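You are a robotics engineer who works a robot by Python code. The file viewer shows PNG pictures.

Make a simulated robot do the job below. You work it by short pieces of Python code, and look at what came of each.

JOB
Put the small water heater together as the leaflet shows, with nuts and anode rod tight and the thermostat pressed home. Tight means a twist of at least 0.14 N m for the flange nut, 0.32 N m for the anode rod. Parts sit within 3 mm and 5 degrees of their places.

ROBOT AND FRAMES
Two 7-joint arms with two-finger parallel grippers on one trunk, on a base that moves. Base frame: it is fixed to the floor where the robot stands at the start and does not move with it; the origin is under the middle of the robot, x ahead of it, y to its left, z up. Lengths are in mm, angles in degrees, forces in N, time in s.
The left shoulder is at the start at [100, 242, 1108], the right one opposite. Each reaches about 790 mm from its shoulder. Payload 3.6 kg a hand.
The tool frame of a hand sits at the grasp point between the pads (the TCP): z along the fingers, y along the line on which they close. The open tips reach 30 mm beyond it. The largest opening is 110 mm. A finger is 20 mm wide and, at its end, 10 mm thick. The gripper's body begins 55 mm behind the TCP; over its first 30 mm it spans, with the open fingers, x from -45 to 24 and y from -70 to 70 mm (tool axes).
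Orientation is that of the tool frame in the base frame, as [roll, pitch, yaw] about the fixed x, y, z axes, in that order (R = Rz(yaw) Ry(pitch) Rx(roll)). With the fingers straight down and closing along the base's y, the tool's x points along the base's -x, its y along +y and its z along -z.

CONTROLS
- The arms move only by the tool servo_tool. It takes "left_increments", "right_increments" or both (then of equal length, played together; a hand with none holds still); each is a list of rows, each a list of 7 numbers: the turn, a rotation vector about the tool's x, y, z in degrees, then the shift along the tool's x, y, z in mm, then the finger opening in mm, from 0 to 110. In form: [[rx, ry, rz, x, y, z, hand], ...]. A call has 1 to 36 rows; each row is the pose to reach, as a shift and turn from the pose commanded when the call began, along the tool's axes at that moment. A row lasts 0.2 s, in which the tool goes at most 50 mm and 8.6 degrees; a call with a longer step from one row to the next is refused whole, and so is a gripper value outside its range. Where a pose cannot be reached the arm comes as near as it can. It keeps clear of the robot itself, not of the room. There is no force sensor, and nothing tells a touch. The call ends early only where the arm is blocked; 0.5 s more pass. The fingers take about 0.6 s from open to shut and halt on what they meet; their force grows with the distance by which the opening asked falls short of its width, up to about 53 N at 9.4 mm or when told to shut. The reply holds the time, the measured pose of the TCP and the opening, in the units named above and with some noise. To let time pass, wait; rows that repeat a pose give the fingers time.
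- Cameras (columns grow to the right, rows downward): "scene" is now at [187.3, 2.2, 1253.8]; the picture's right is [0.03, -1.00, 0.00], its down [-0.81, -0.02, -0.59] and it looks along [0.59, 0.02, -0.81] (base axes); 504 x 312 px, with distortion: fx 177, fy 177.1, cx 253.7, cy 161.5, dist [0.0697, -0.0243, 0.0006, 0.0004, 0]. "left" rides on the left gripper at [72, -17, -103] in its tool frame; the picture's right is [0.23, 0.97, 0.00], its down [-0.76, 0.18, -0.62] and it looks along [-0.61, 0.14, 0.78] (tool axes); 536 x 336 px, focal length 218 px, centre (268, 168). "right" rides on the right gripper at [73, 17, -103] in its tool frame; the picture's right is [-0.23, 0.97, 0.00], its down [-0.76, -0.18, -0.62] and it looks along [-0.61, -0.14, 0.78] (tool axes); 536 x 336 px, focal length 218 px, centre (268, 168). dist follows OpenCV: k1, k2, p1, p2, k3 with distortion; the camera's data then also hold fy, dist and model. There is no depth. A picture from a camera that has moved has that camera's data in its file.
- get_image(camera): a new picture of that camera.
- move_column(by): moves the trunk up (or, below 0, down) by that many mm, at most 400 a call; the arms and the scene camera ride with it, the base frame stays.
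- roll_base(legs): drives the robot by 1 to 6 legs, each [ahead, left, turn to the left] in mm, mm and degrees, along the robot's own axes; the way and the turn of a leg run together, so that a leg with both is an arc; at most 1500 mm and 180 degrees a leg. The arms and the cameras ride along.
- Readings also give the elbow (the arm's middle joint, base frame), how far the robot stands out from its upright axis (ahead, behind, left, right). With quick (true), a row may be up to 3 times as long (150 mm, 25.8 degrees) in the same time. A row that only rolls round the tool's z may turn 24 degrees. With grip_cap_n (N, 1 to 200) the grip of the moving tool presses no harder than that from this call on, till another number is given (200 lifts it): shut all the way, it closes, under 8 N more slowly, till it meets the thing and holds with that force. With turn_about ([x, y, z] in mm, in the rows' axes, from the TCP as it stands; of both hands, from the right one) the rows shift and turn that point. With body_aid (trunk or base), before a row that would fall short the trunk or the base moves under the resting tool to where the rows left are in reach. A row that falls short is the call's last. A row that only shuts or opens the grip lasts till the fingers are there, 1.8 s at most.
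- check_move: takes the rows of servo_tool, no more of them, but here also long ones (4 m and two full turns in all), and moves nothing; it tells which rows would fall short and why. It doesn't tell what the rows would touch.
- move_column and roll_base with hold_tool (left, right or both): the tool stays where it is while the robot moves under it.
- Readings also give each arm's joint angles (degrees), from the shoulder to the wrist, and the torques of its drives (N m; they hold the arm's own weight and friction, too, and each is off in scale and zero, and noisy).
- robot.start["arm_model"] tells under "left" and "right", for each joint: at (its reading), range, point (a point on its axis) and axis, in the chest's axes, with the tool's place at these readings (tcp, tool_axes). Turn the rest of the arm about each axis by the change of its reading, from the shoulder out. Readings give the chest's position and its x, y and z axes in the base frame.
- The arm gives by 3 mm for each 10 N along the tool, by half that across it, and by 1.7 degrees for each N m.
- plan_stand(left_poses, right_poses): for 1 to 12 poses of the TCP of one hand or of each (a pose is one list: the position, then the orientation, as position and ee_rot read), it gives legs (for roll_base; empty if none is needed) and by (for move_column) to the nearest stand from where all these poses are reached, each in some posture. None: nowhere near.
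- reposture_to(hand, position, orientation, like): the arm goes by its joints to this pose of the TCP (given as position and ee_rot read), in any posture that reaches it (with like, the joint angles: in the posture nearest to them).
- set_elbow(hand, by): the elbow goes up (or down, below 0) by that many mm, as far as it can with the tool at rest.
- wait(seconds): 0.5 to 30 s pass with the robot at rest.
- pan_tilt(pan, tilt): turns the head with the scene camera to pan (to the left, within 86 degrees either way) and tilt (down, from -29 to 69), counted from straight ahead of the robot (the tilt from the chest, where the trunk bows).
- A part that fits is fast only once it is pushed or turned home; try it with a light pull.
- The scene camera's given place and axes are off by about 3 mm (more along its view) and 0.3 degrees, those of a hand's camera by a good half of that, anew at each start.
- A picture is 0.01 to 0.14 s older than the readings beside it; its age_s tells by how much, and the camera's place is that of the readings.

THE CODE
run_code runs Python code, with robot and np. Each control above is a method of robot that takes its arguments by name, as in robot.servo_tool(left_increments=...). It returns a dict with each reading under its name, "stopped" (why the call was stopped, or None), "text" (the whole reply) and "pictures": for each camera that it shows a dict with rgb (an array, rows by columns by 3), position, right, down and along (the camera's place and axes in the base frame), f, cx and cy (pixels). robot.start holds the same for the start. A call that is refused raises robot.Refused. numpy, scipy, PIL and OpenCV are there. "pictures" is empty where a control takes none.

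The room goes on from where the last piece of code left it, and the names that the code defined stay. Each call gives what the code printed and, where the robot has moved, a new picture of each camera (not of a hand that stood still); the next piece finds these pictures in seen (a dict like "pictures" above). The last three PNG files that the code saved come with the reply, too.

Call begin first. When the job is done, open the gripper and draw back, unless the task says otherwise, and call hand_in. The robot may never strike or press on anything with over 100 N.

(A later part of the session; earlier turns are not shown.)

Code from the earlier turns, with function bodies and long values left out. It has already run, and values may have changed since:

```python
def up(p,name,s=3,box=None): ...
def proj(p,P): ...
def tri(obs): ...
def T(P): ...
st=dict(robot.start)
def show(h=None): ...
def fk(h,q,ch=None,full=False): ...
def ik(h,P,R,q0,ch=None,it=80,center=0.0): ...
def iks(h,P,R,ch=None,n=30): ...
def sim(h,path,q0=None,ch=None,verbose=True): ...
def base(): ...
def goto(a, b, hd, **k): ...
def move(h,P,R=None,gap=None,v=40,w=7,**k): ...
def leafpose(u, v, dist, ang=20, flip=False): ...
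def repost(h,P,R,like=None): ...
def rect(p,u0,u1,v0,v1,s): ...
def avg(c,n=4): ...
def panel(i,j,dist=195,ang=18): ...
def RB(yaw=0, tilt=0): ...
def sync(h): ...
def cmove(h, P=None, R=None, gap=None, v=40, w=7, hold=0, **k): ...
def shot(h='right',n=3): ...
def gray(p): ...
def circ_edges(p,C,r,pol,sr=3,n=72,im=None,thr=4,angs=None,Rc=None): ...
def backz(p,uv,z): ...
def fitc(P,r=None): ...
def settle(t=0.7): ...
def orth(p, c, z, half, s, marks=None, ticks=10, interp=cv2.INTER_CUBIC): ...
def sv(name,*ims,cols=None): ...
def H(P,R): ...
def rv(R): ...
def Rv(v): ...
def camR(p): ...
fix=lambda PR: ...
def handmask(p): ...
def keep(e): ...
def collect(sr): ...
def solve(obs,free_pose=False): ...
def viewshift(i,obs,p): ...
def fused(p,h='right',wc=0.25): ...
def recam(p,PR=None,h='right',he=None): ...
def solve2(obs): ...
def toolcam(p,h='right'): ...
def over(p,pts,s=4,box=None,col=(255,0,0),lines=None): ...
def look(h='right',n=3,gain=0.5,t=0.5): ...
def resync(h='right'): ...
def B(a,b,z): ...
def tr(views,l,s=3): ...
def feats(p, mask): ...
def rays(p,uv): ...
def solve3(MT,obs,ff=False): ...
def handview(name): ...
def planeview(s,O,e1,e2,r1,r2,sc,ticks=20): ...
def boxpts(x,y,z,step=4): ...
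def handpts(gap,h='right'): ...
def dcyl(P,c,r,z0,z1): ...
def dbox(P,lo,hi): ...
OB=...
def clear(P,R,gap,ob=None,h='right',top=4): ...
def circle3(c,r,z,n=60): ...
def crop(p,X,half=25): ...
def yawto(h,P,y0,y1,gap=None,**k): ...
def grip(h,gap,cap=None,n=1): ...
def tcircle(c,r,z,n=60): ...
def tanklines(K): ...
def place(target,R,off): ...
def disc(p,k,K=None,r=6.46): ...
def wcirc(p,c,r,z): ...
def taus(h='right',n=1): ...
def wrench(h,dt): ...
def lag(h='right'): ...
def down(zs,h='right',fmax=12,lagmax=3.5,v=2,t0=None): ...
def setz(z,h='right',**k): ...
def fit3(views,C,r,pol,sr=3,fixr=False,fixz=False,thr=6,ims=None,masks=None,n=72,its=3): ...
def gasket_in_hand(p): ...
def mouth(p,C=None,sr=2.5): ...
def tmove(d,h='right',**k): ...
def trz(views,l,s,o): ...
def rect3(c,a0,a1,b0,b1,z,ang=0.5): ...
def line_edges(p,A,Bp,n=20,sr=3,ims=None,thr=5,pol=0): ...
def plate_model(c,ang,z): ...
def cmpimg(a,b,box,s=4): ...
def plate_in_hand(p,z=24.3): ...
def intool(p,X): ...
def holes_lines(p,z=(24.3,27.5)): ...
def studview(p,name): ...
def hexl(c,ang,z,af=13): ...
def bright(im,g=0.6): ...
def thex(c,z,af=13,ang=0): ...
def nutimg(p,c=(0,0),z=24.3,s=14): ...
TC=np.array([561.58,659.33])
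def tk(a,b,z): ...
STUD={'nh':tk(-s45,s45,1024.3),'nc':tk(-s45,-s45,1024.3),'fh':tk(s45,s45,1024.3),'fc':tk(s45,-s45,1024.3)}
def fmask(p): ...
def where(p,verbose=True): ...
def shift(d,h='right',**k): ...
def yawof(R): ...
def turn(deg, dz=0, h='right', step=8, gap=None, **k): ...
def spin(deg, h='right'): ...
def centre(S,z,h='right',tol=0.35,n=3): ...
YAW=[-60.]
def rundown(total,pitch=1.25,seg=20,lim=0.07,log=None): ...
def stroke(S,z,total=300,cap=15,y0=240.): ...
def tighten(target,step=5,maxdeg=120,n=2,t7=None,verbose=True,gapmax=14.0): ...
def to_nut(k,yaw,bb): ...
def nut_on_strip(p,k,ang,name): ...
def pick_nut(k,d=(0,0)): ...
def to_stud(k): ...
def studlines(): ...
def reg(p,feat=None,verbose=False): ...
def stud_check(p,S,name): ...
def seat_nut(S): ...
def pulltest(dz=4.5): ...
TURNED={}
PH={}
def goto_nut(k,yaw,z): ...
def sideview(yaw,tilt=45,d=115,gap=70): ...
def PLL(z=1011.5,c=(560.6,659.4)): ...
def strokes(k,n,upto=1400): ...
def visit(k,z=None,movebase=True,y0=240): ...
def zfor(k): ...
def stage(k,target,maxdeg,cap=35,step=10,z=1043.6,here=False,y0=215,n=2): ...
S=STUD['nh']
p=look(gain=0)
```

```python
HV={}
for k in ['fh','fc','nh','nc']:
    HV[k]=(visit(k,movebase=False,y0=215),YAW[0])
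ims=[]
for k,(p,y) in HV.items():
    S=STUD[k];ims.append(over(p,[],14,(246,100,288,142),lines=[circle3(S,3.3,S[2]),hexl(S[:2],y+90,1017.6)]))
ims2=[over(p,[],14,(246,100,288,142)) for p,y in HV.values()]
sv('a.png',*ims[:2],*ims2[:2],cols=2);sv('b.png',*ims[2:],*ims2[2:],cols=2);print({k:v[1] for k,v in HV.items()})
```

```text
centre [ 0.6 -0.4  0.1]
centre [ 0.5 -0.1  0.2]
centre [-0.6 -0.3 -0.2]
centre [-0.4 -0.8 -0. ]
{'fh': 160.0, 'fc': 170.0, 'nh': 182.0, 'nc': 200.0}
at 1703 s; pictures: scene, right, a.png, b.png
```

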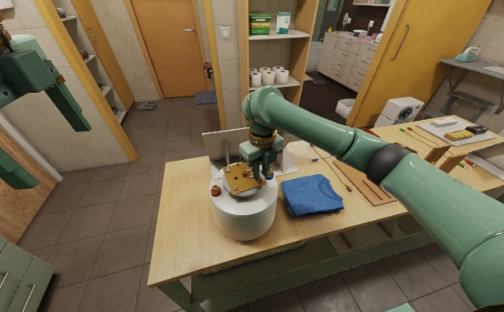

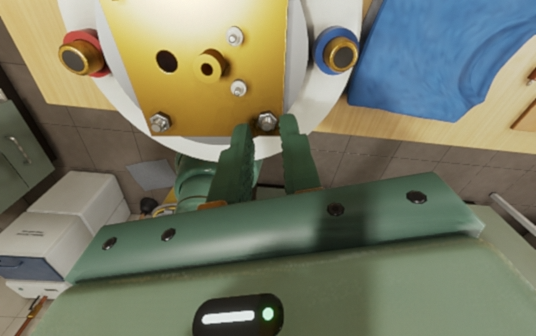

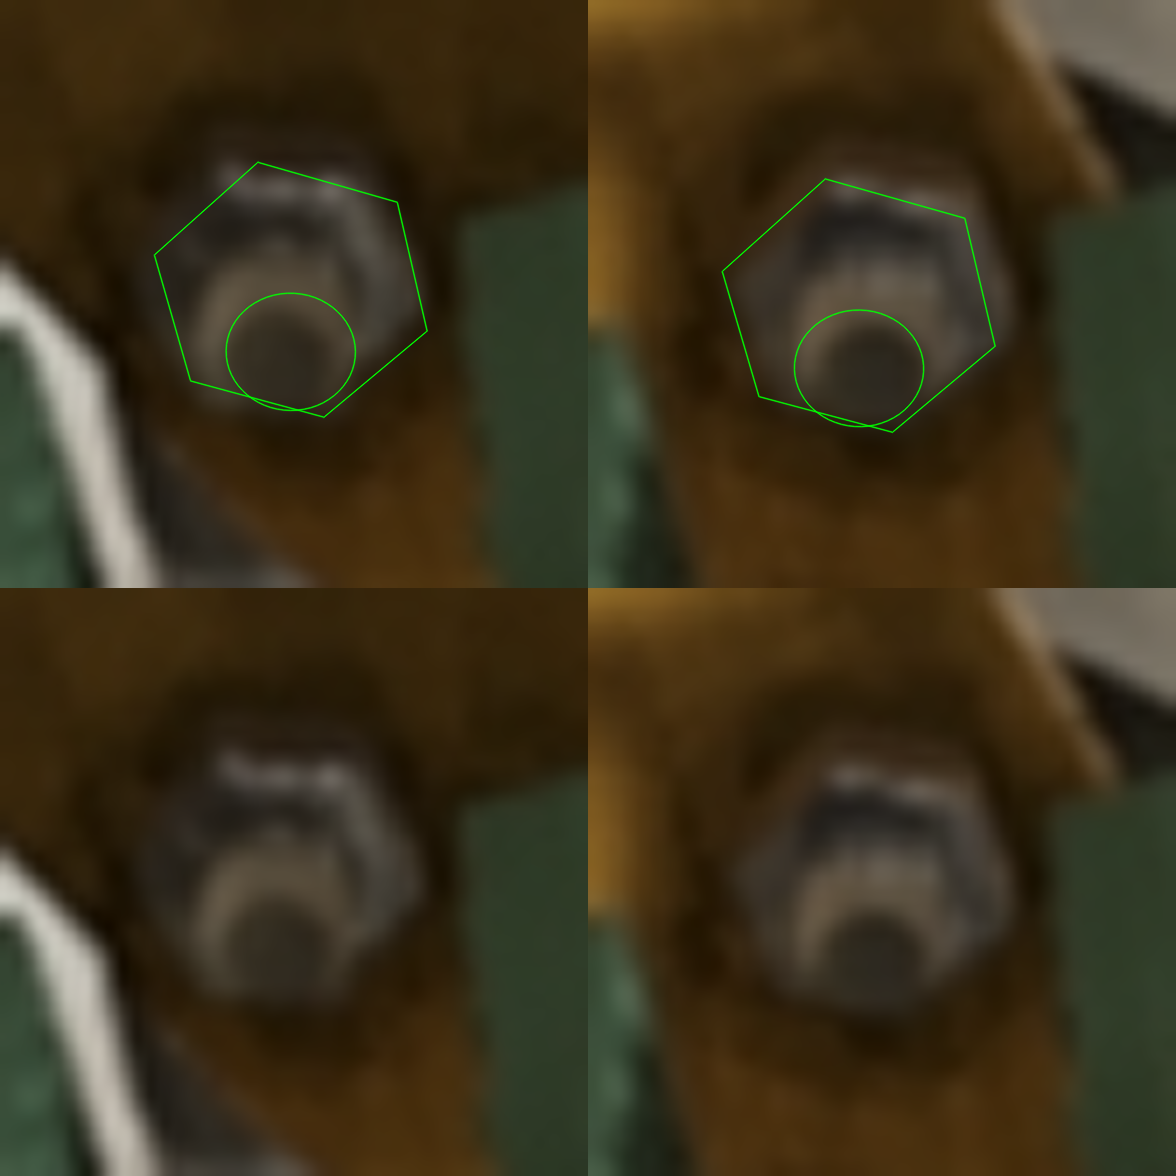

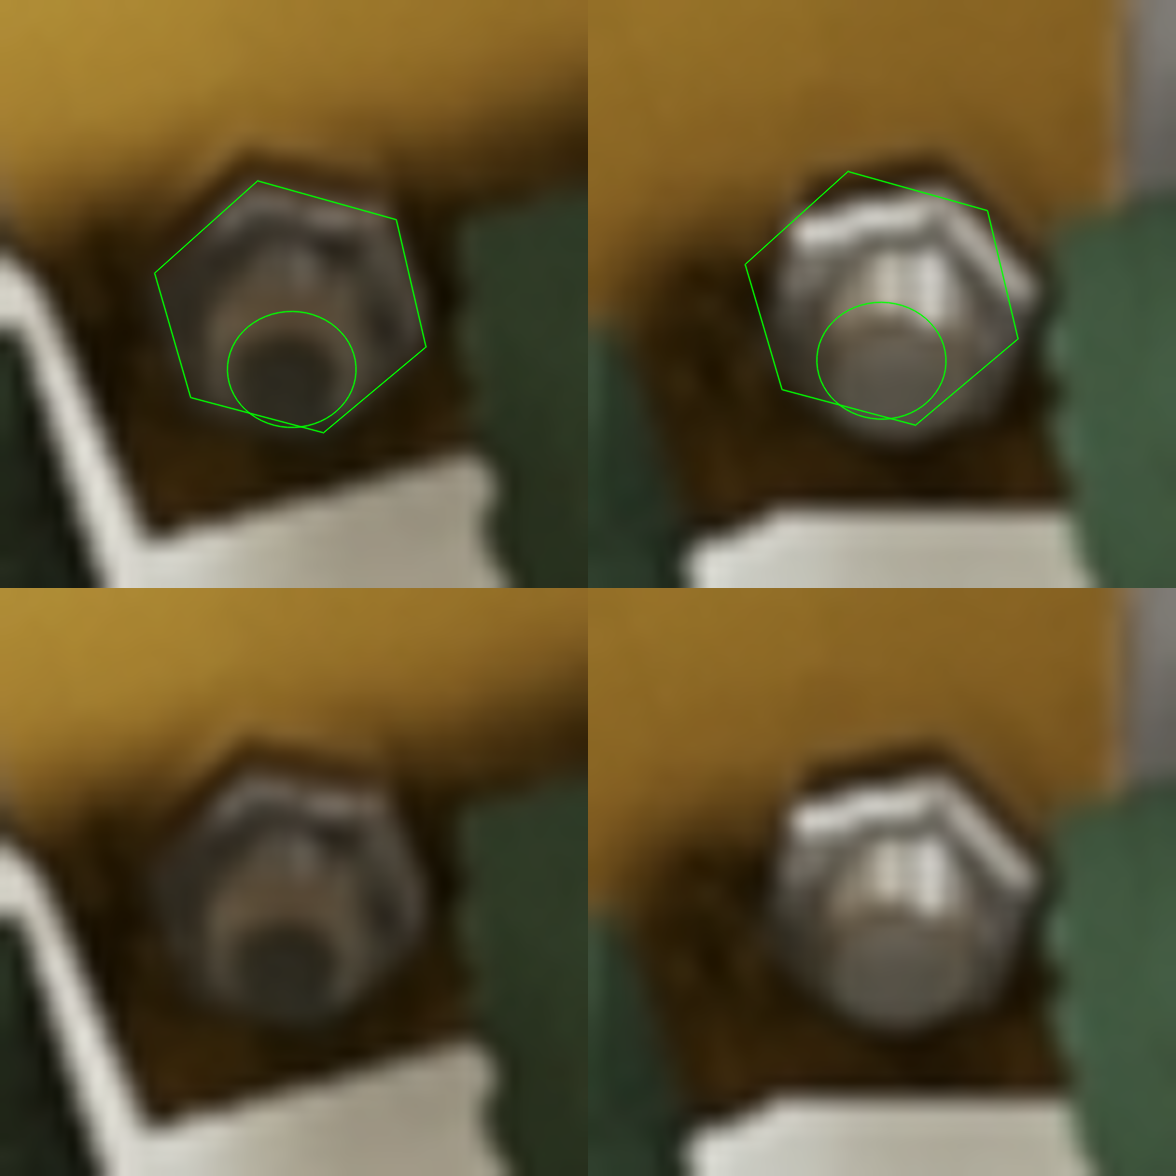

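```python
for k,l in dict(fh=14,fc=7,nh=5,nc=32).items(): PH[k]=(PH[k]+l)%60;TURNED[k]-=l
def final(k,target=0.26,maxdeg=90,z=1043.2,step=4,y0=215):
    S=STUD[k];p=visit(k,movebase=False,y0=y0);HV[k]=(p,YAW[0]);setz(1046,v=3)
    p,e=centre(S,z);t7=taus('right',5)[6];grip('right',0,200);settle();g=st['right_finger_gap']
    print(k,'centre',e,'gap',g,'z',st['right_position'][2],'pre',round(taus('right',3)[6]-t7,3))
    d,t=tighten(target,step,maxdeg,3,t7=t7,gapmax=g+1.0);TURNED[k]+=d;PH[k]=YAW[0]%60
    print(k,'turned',TURNED[k],'t',round(t,3),'z',st['right_position'][2],'lag',lag())
    p=look(gain=0);return p
pa=final('nc');pb=final('fh')
sv('a.png',over(pa,[],8,(220,80,320,170)),over(pb,[],8,(220,80,320,170)))
```

```text
centre [-0.5 -0.1  0.3]
nc centre [-0.5 -0.7 -0.3] gap 12.2 z 1042.6 pre -0.192
t7 zero 0.102 [(4, 0.18, 12.1), (8, 0.2, 12.1), (12, 0.19, 12.2), (16, 0.25, 12.2), (20, 0.2, 12.2), (24, 0.24, 12.3), (28, 0.27, 12.4)]
nc turned 1536 t 0.272 z 1042.9 lag [-2.1 -0.7 -0.3]
centre [0.2 0.3 0.2]
fh centre [-0.6  0.5  0.7] gap 11.8 z 1043.1 pre -0.103
t7 zero 0.096 [(4, 0.22, 11.8), (8, 0.21, 11.9), (12, 0.22, 11.9), (16, 0.21, 11.9), (20, 0.26, 12.3)]
fh turned 1526 t 0.262 z 1044.0 lag [-1.1 -0.5  0.8]
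at 1780 s; pictures: scene, right, a.png
```

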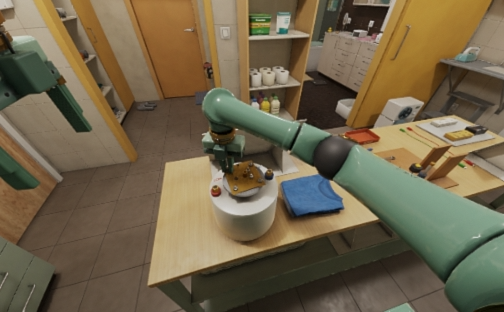

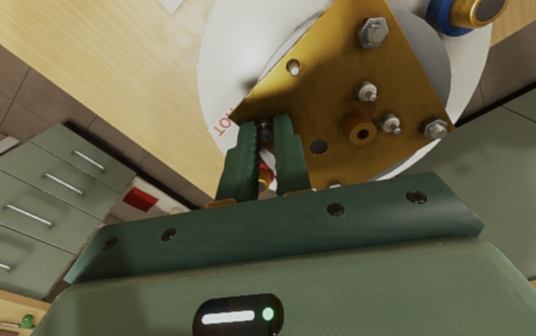

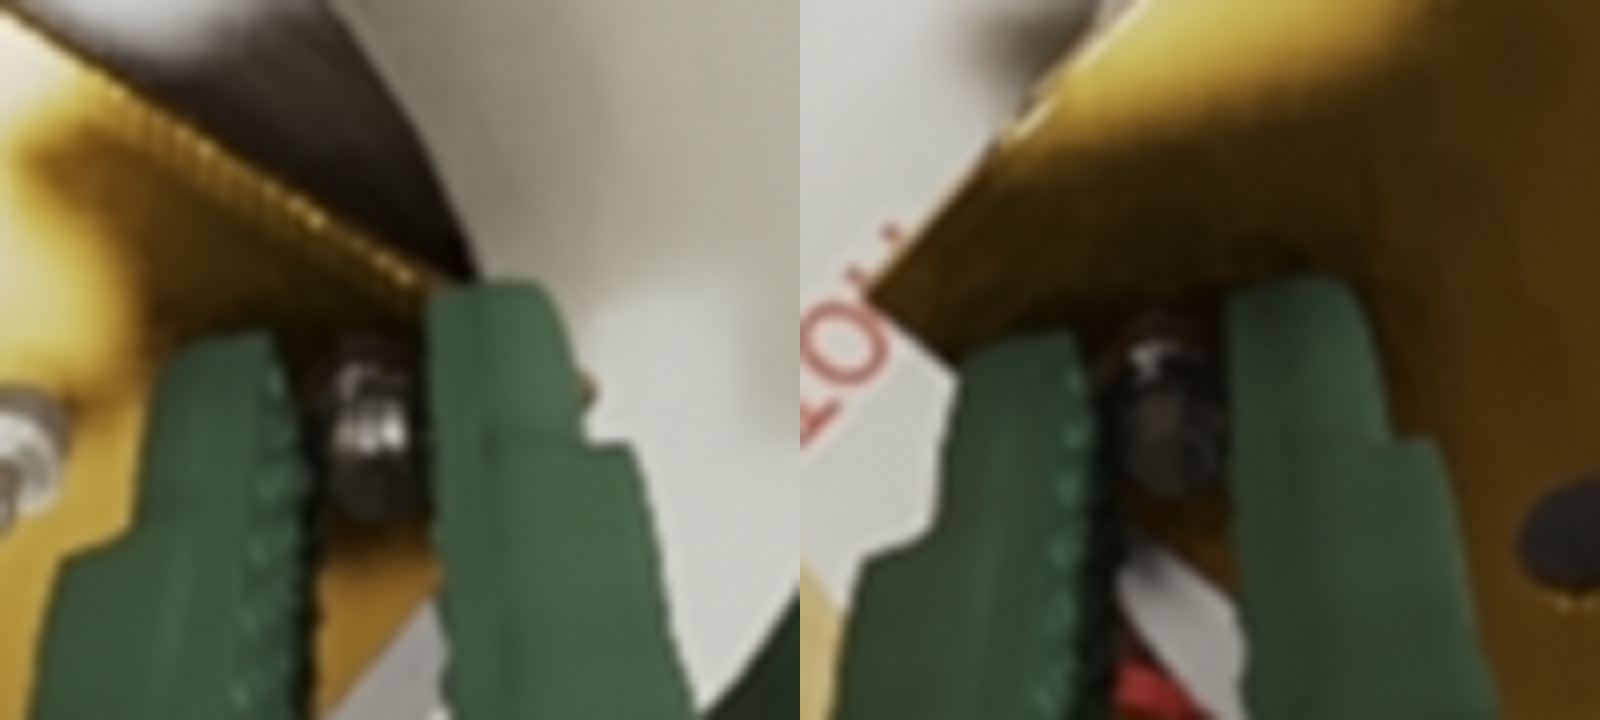

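```python
PH['fc']-=3;PH['nh']-=2
pa=final('fc');pb=final('nh')
sv('a.png',over(pa,[],8,(220,80,320,170)),over(pb,[],8,(220,80,320,170)))
```

```text
centre [-0.1 -0.3 -0.4]
fc centre [0.4 0.7 0.2] gap 11.9 z 1043.2 pre 0.019
t7 zero 0.094 [(4, 0.2, 12.0), (8, 0.2, 12.0), (12, 0.25, 12.3), (16, 0.26, 12.3)]
fc turned 1519 t 0.262 z 1043.1 lag [ 0.5  0.3 -0.1]
centre [ 0.3 -0.5  1.6]
nh centre [0.4 0.6 0.4] gap 12.0 z 1043.6 pre 0.019
t7 zero 0.104 [(4, 0.19, 12.0), (8, 0.18, 12.0), (12, 0.16, 12.1), (16, 0.16, 12.1), (20, 0.15, 12.1), (24, 0.16, 12.1), (28, 0.22, 12.1), (32, 0.26, 12.1)]
nh turned 1527 t 0.264 z 1044.2 lag [ 1.5 -0.   1. ]
at 1858 s; pictures: scene, right, a.png
```

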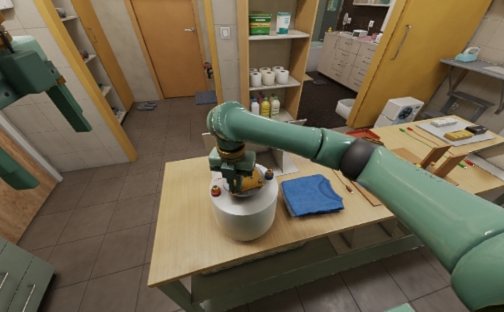

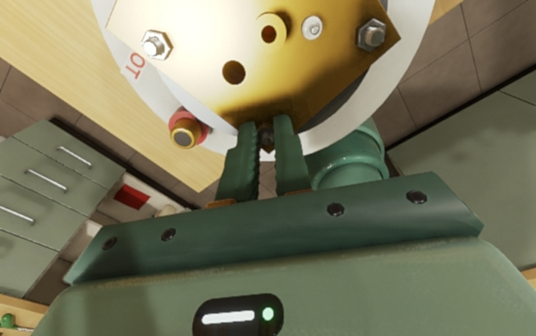

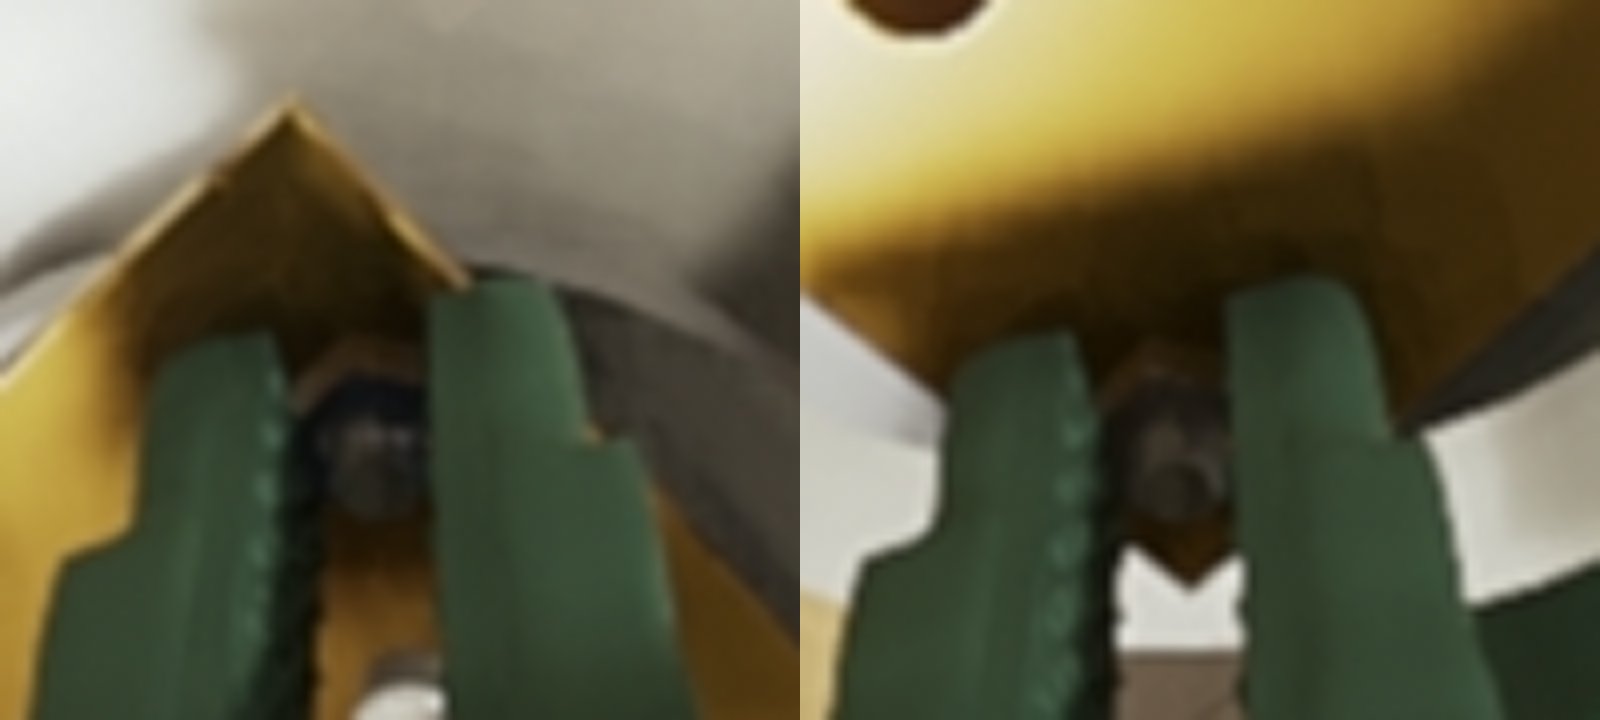

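```python
d,t=tighten(0.33,3,45,3,t7=0.10,gapmax=12.9);TURNED['nh']+=d;PH['nh']=YAW[0]%60;print(TURNED,PH)
pb=look(gain=0)
PH['fc']+=4;pa=final('fc',0.33,45,step=3)
sv('a.png',over(pb,[],8,(220,80,320,170)),over(pa,[],8,(220,80,320,170)))
```

```text
t7 zero 0.1 [(3, 0.24, 12.1), (6, 0.25, 12.2), (9, 0.24, 12.2), (12, 0.25, 12.2), (15, 0.29, 12.2), (18, 0.27, 12.4), (21, 0.22, 12.7), (24, 0.26, 13.1)]
{'fh': 1526, 'fc': 1519, 'nc': 1536, 'nh': 1551} {'fh': 34.0, 'nh': 9.0, 'fc': 38.0, 'nc': 24.0}
centre [-0.4  0.6  0.2]
fc centre [-0.1  0.4  0. ] gap 11.8 z 1043.3 pre -0.013
t7 zero 0.086 [(3, 0.2, 11.9), (6, 0.21, 12.1), (9, 0.23, 12.1), (12, 0.28, 12.1), (15, 0.29, 12.2), (18, 0.28, 12.2), (21, 0.24, 12.4), (24, 0.26, 12.9)]
fc turned 1543 t 0.26 z 1043.0 lag [-0.9 -0.9 -0.2]
at 1932 s; pictures: scene, right, a.png
```

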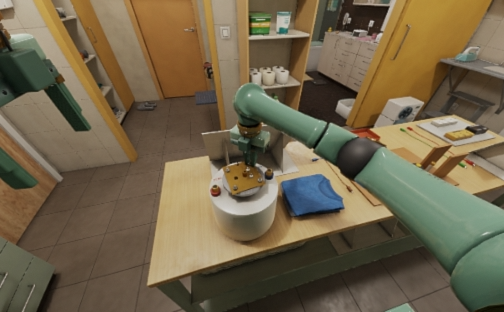

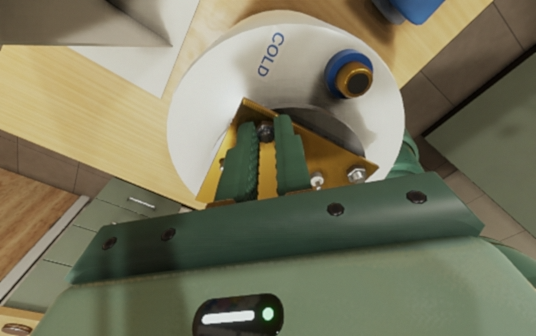

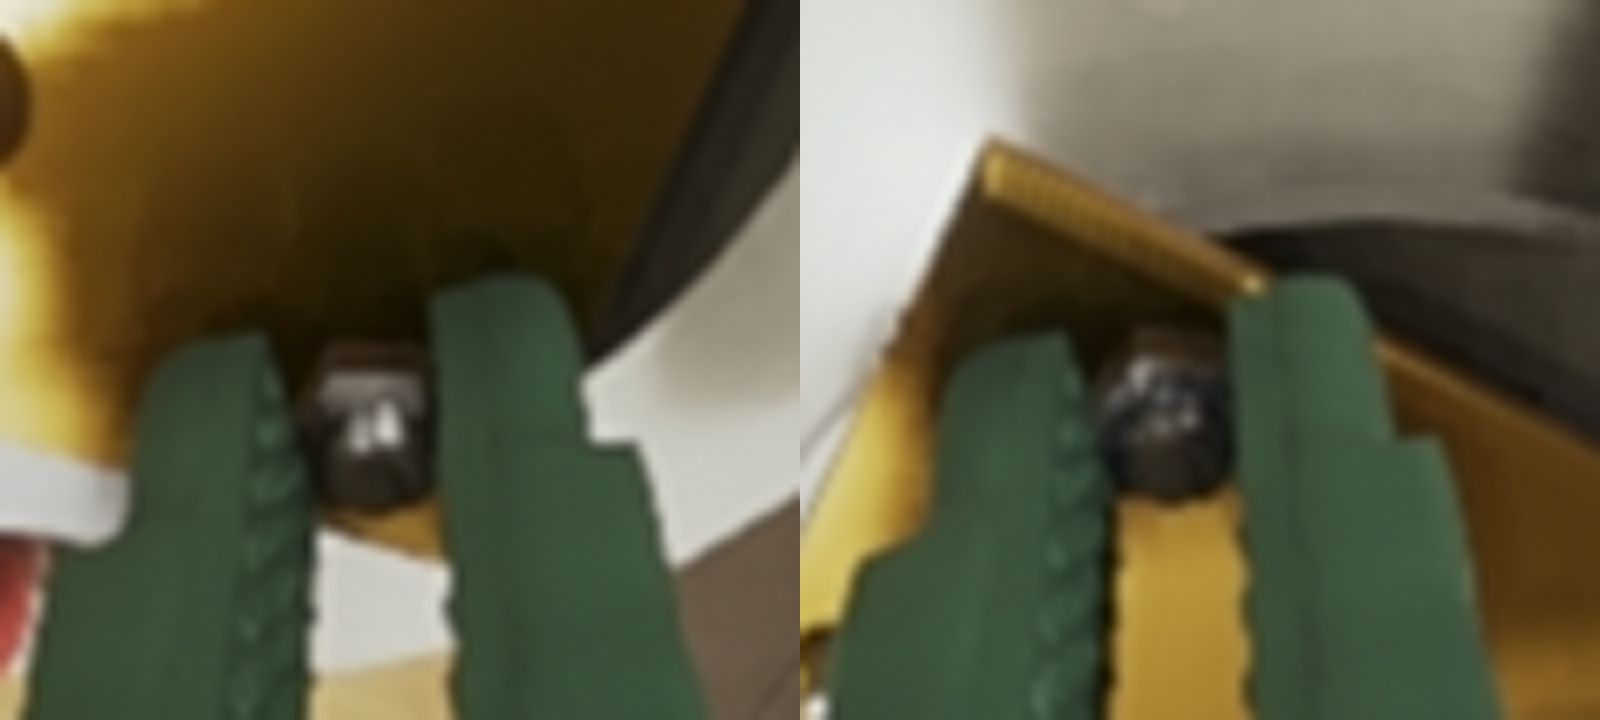

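```python
grip('right',20);setz(1055,v=5);setz(1130,v=20);resync()
yawto('right',B(*TC,1130),YAW[0],180);YAW[0]=180.
ps=sideview(180);show('right')
sv('a.png',over(ps,[],3,(130,0,420,200)),over(ps,[],3,(130,0,420,200),lines=PLL()),cols=1)
```

```text
OFF right 42.6 21.1 
right [737.0, 508.9, 1102.5] [-179.9, 23.9, -12.6] gap 69.7 q [93.5, -6.9, -72.1, 16.4, 148.9, -155.7, -88.5] elb [524.0, 471.1, 1267.0]
base [216.2, 722.2, -12.7] out [695.0, 281.0, 499.0, 301.0] chest [243.9, 715.2, 1268.4] trav [-380.0, 383.0] t 1939.1
at 1939 s; pictures: scene, right, a.png
```

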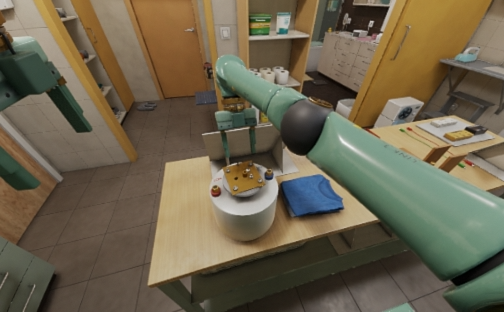

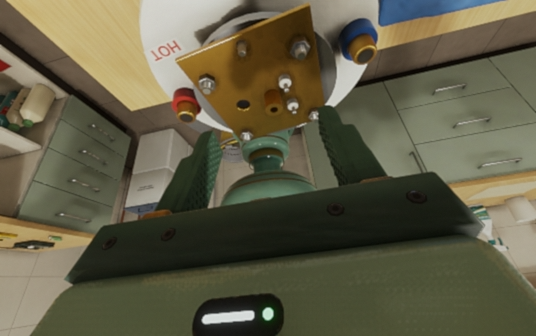

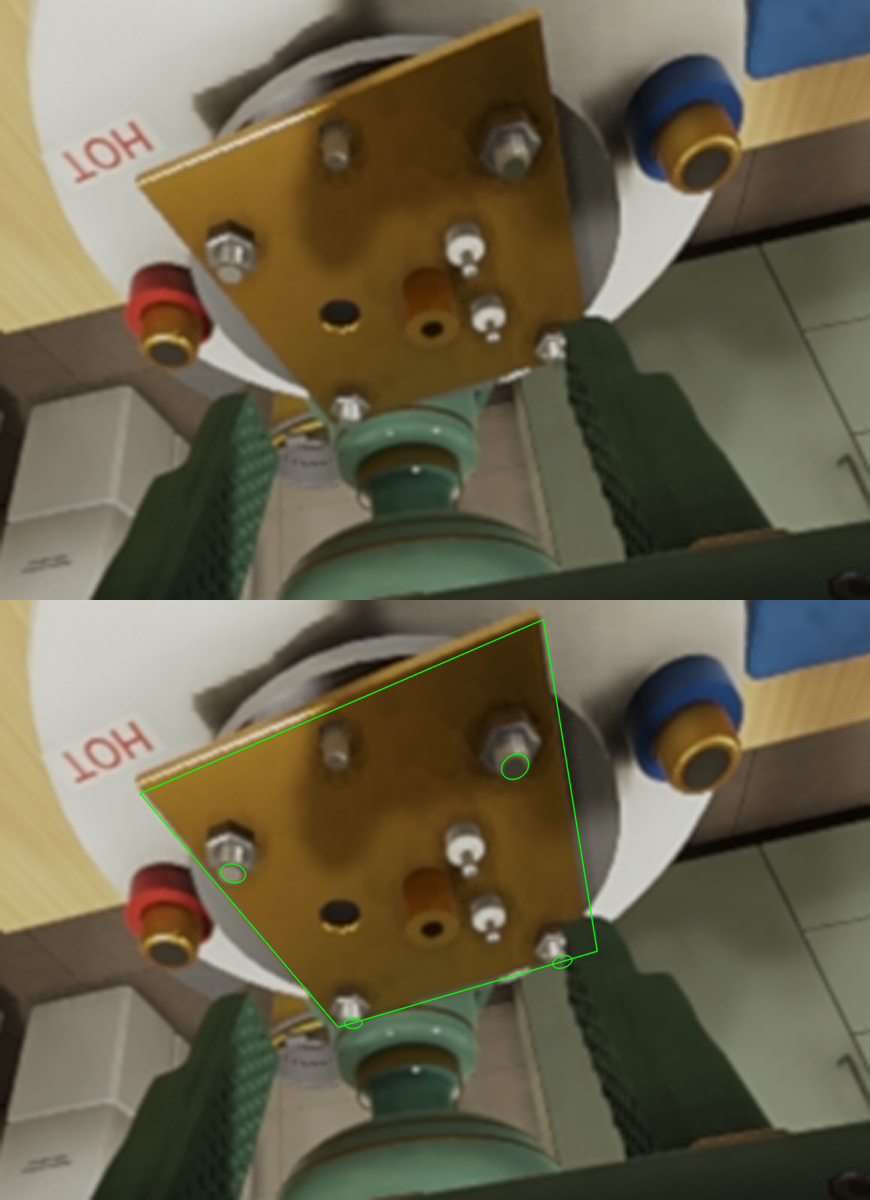

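```python
sync('right');cmove('right',B(540,659,1150),RB(180),gap=40,v=25);resync()
cmove('right',B(520,560,1150),RB(180));goto(70,130,0);resync()
cmove('right',B(640,-70,1100),RB(180));look()
cmove('right',B(660,-70,960),RB(180),v=25);pw=look();show('right')
sv('a.png',orth(pw,(675,-70),828,110,5))
```

```text
base bench [ 69.7 126.9] 0.0
right [626.9, -215.4, 961.2] [-179.9, 0.0, -12.8] gap 39.7 q [68.6, 19.3, -58.0, 57.1, 95.2, -115.0, -112.3] elb [341.2, -273.4, 1143.4]
base [96.1, 108.3, -12.8] out [693.0, 283.0, 499.0, 400.0] chest [124.1, 103.9, 1268.5] trav [-382.0, 381.0] t 1951.6
at 1952 s; pictures: scene, right, left, a.png
```

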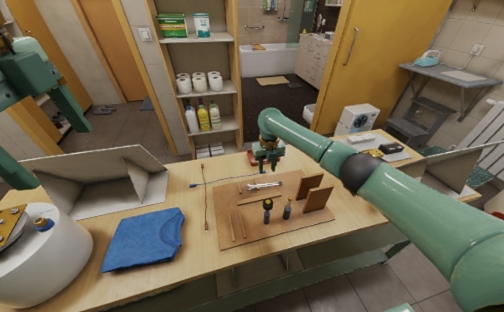

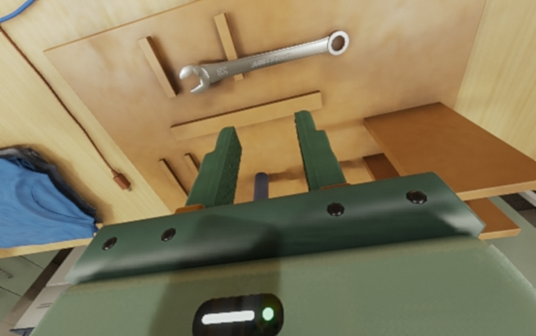

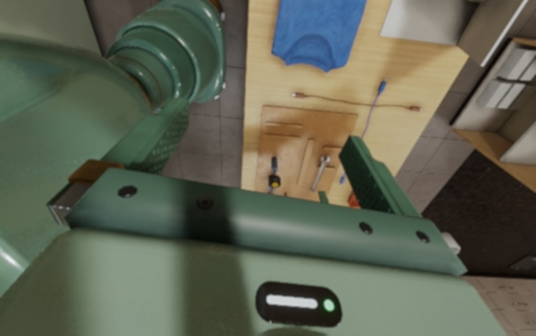

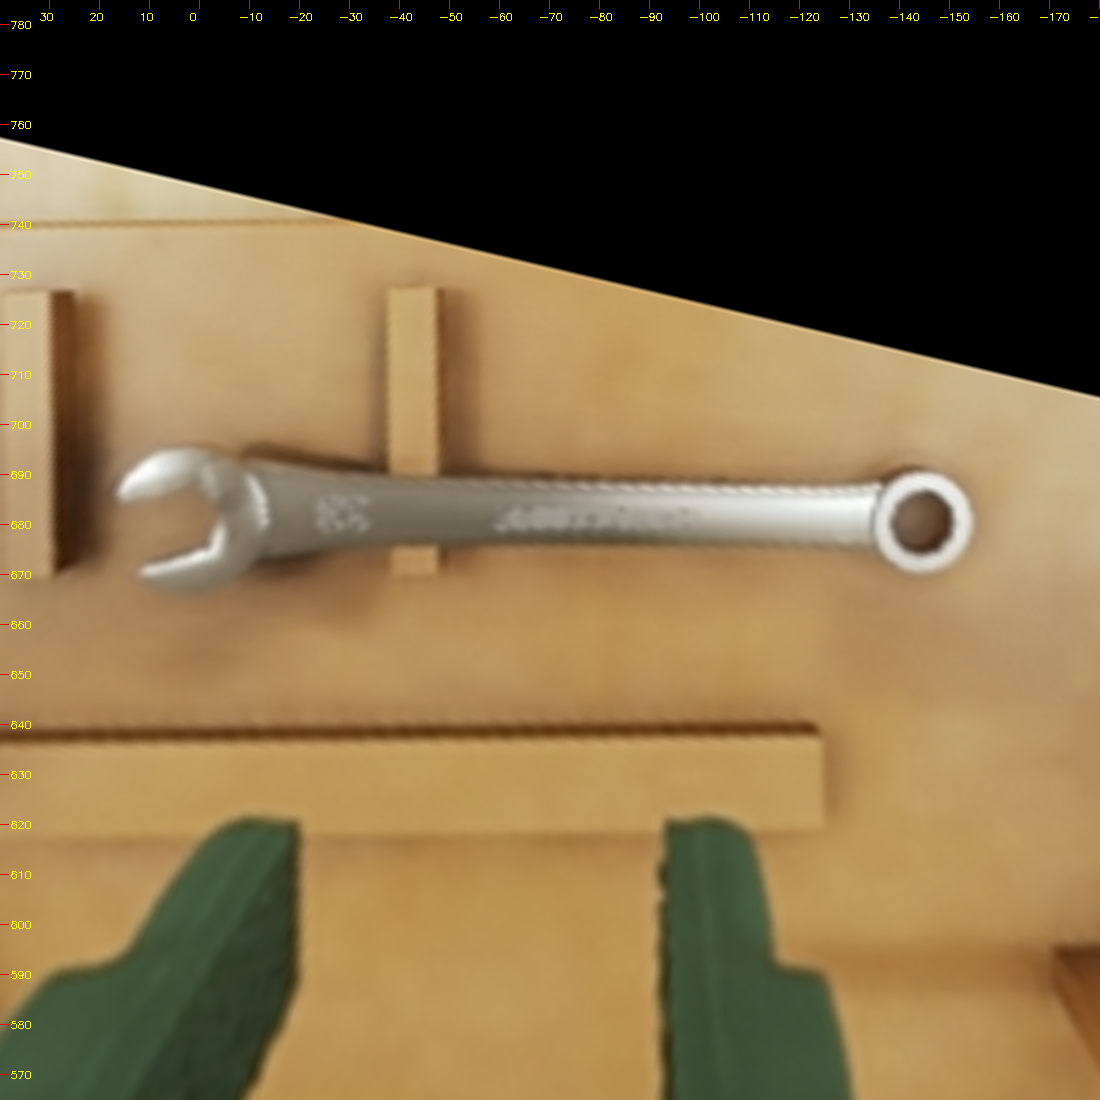

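```python
goto(110,110,0);resync()
WV=[]
for (a,b,z,yaw) in [(665,0,890,180),(665,-140,890,180),(715,-70,880,180)]:
    cmove('right',B(a,b,z),RB(yaw),gap=90,v=25);WV.append(look())
cmove('right',B(680,-70,910),RB(180),v=25)
yawto('right',B(680,-100,900),180,90,gap=60);WV.append(look());show('right')
sv('a.png',*[up(p['rgb'],1.5) if False else p['rgb'] for p in WV],cols=2)
```

```text
base bench [106.4 111.7] 0.0
right [641.2, -247.9, 900.0] [180.0, 0.0, -102.7] gap 59.9 q [61.2, 20.8, -56.8, 58.1, 87.9, -107.6, -27.4] elb [360.0, -304.7, 1114.9]
base [128.4, 85.6, -12.8] out [631.0, 317.0, 499.0, 408.0] chest [158.5, 78.9, 1269.5] trav [-382.0, 381.0] t 1963.9
at 1964 s; pictures: scene, right, left, a.png
```

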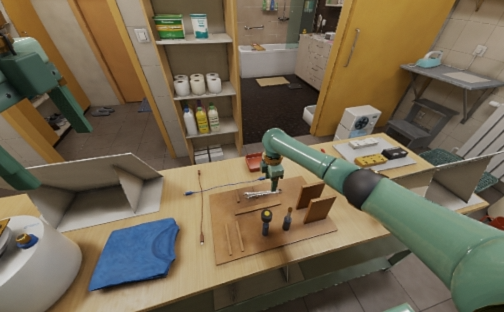

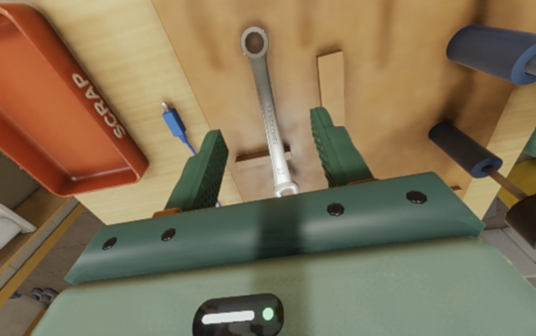

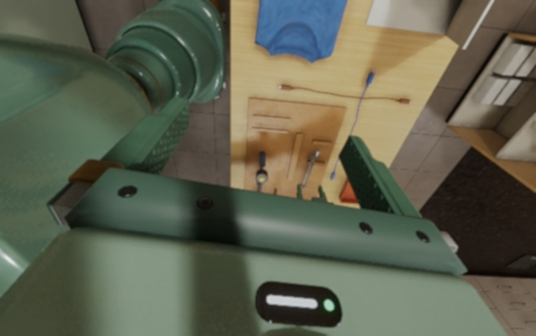

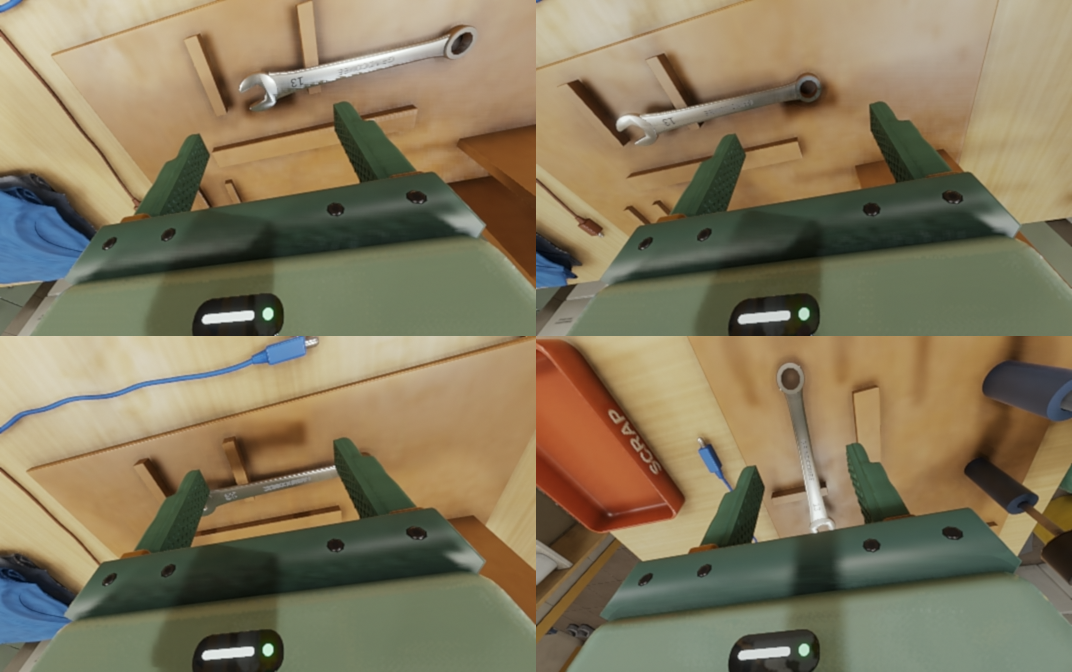

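```python
sv('a.png',orth(WV[0],(680,-65),824,95,6)[400:760],orth(WV[1],(680,-65),824,95,6)[400:760],orth(WV[3],(680,-65),824,95,6)[400:760],orth(WV[2],(680,-65),824,95,6)[400:760],cols=1)
sv('b.png',over(WV[0],[],12,(230,60,300,120)),over(WV[0],[],12,(425,15,495,75)))
sv('c.png',over(WV[1],[],12,(70,100,140,160)),over(WV[1],[],12,(235,60,305,120)))
```

```text
at 1964 s; pictures: a.png, b.png, c.png
```

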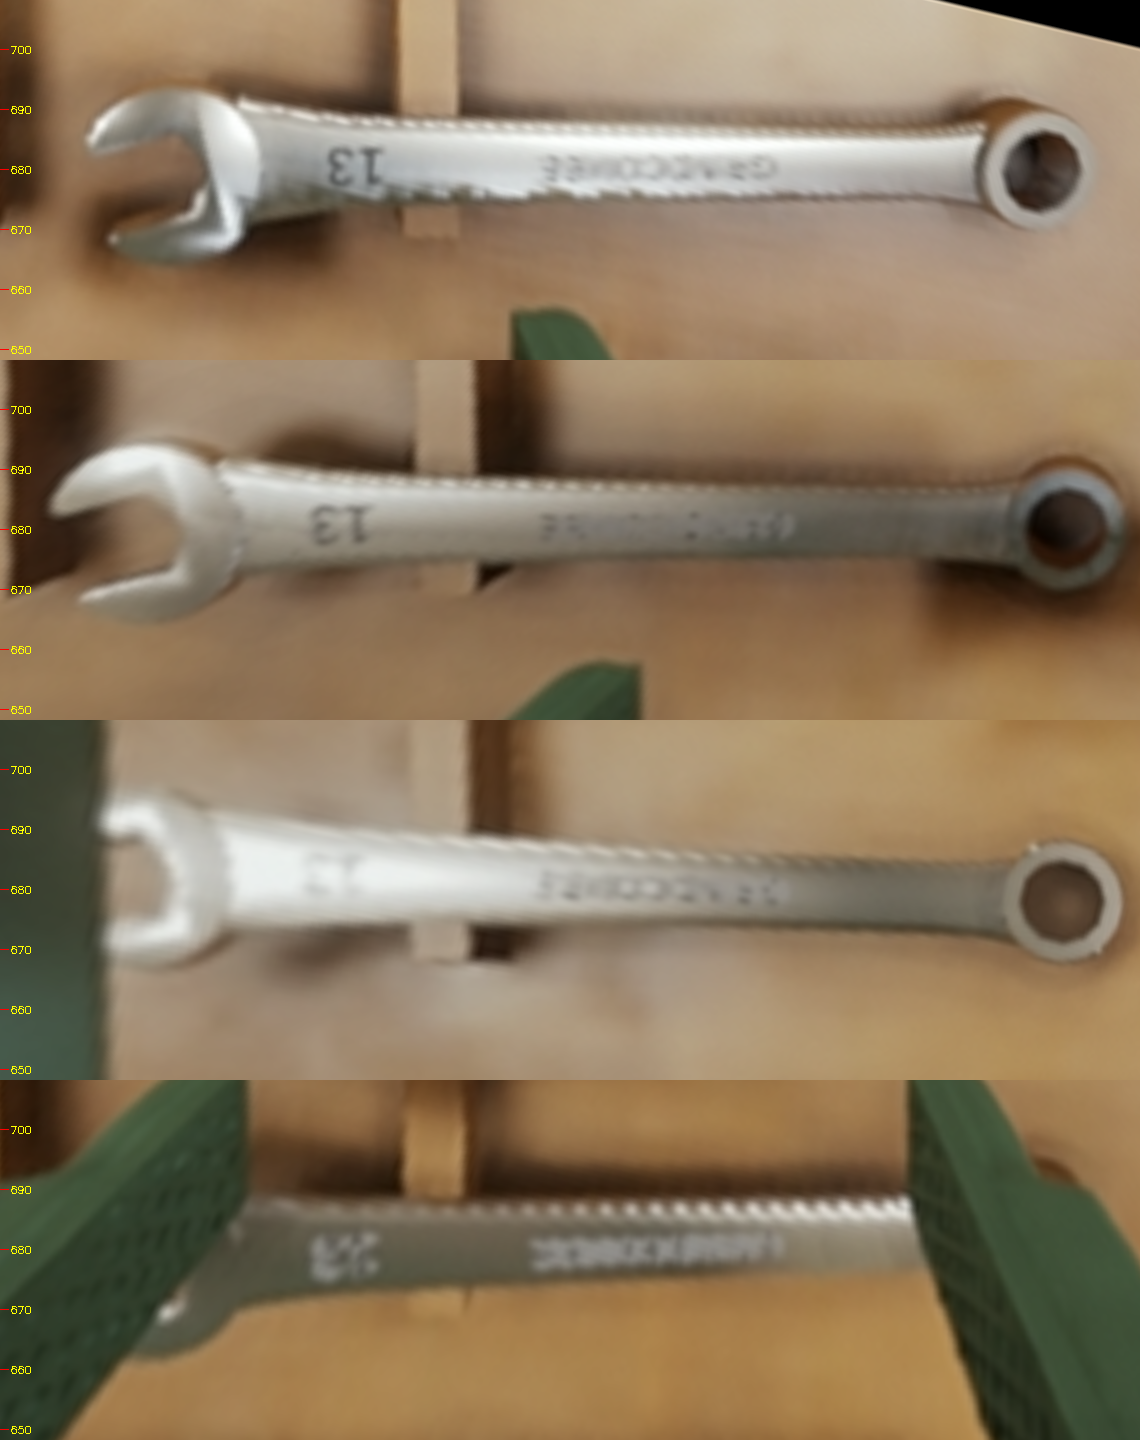

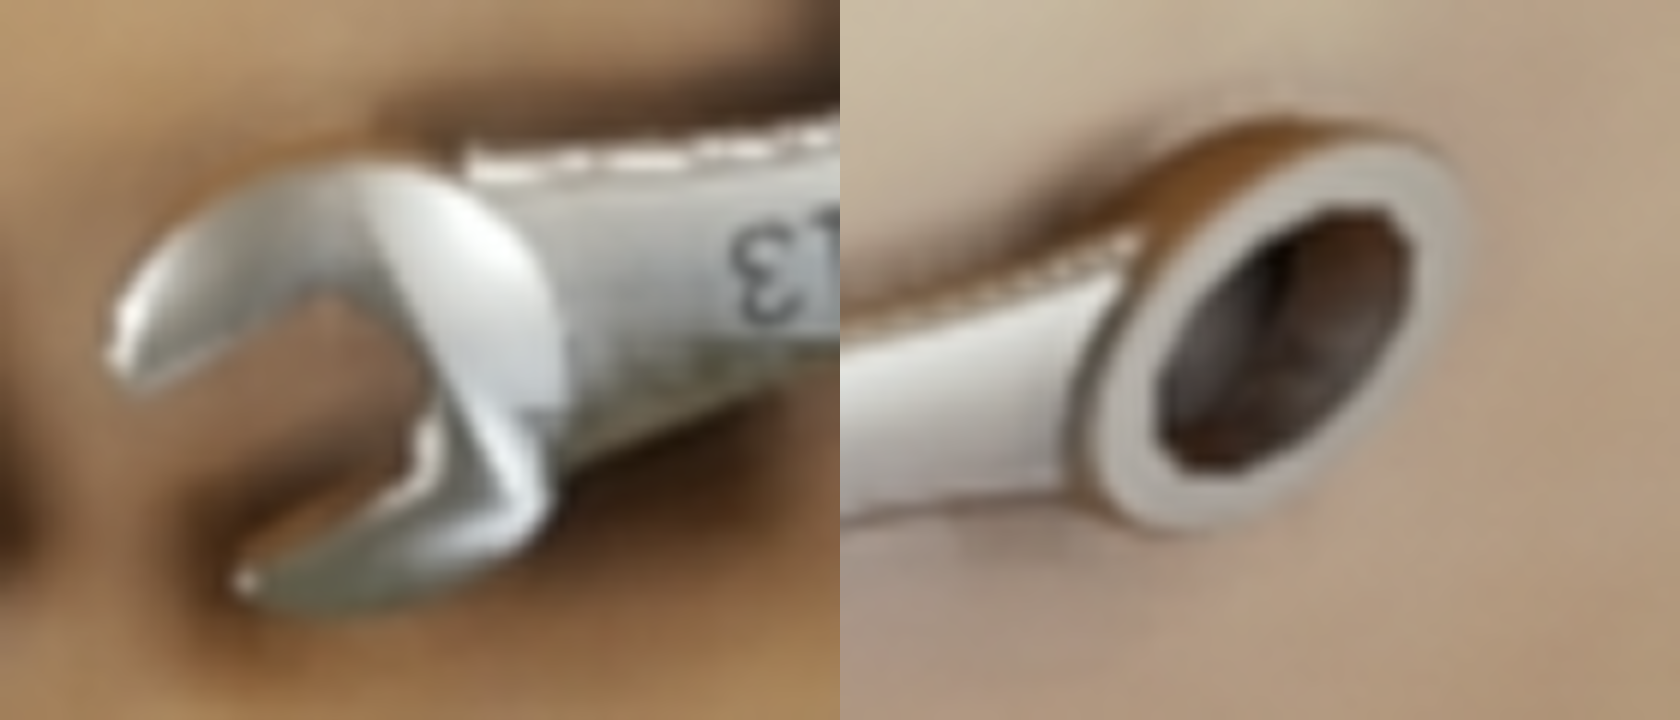

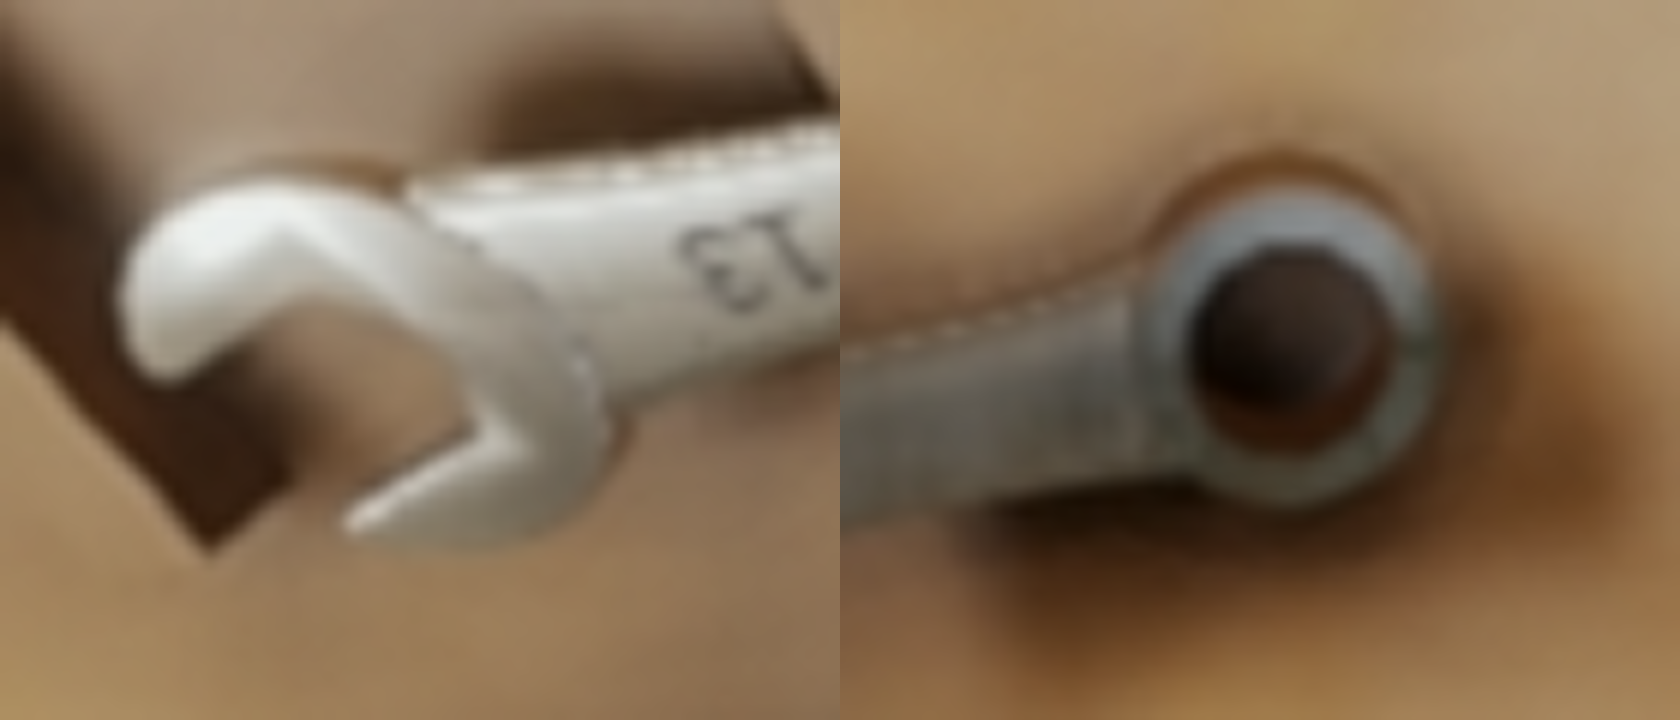

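```python
def px(box0,x,y,s): return (box0[0]+(x+.5)/s-.5,box0[1]+(y+.5)/s-.5)
def t2(l):
    X,r=tri([(WV[i],*uv) for i,uv in l]);return T(X),r
def ou(i,x,y,row):
    b=-65+95-(x+.5)/6;a=680+95-(y-360*row+400+.5)/6
    return (i,tuple(np.ravel(proj(WV[i],B(a,b,824)))))
print('ring',t2([(0,px((425,15),445,335,12)),(1,px((235,60),453,347,12)),ou(3,1062,902,2)]))
print('jaw lo',t2([(0,px((230,60),243,583,12)),(1,px((70,100),350,522,12))]))
print('jaw hi',t2([(0,px((230,60),125,375,12)),(1,px((70,100),165,378,12))]))
print('13',t2([ou(0,355,167,0),ou(1,341,525,1),ou(3,333,875,2),ou(2,345,1257,3)]))
print('textE',t2([ou(0,540,168,0),ou(1,540,526,1),ou(3,538,885,2),ou(2,532,1254,3)]))
print('textG',t2([ou(0,778,168,0),ou(1,795,526,1),ou(3,790,890,2),ou(2,785,1246,3)]))
print('rail',t2([ou(0,458,236,0),ou(1,476,592,1),ou(3,470,962,2)]))
print(fit3([WV[0],WV[1],WV[3],pw],[680,-145,819],7,1,sr=2.5))
print(OB)
```

```text
ring (array([ 678.6, -147.1,  819.2]), [[-0.2, 0.1], [-0.7, 0.5], [-0.6, -1.0]])
jaw lo (array([670.9,  10.3, 829.7]), [[-0.1, -0.3], [0.1, 0.2]])
jaw hi (array([685.3,  13.5, 830.5]), [[0.2, 0.8], [-0.4, -0.7]])
13 (array([681.8, -29.2, 828. ]), [[0.2, -0.1], [-0.6, 0.5], [0.1, -0.3], [-0.0, -0.4]])
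textE (array([680.5, -59.8, 824.7]), [[-0.2, 0.0], [-0.5, 0.5], [0.3, 0.3], [0.8, -0.9]])
textG (array([ 679.7, -101.2,  821.9]), [[0.6, -0.4], [-0.8, 0.4], [0.4, -0.4], [0.0, -0.5]])
rail (array([668. , -46.9, 821. ]), [[-0.0, -0.4], [-0.4, 0.5], [-0.1, -0.4]])
(array([ 678.4, -146.8,  819.5]), np.float64(6.8), np.float64(0.25), [72, 72, 72, 72])
{'th': ('c', array([518.1, -28.6, 936.7]), 18, 900, 937), 'thh': ('c', array([518.1, -28.6, 936.7]), 10, 800, 900), 'an': ('c', array([ 518.5, -109.6,  927.7]), 9, 800, 928), 'anh': ('c', array([ 518.5, -109.6,  927.7]), 13, 800, 867), 'stand': ('b', [505, -265, 800], [595, -180, 948]), 'strip': ('b', [612, -125, 800], [633, 62, 817])}
at 1964 s; pictures: none, as the robot has not moved
```

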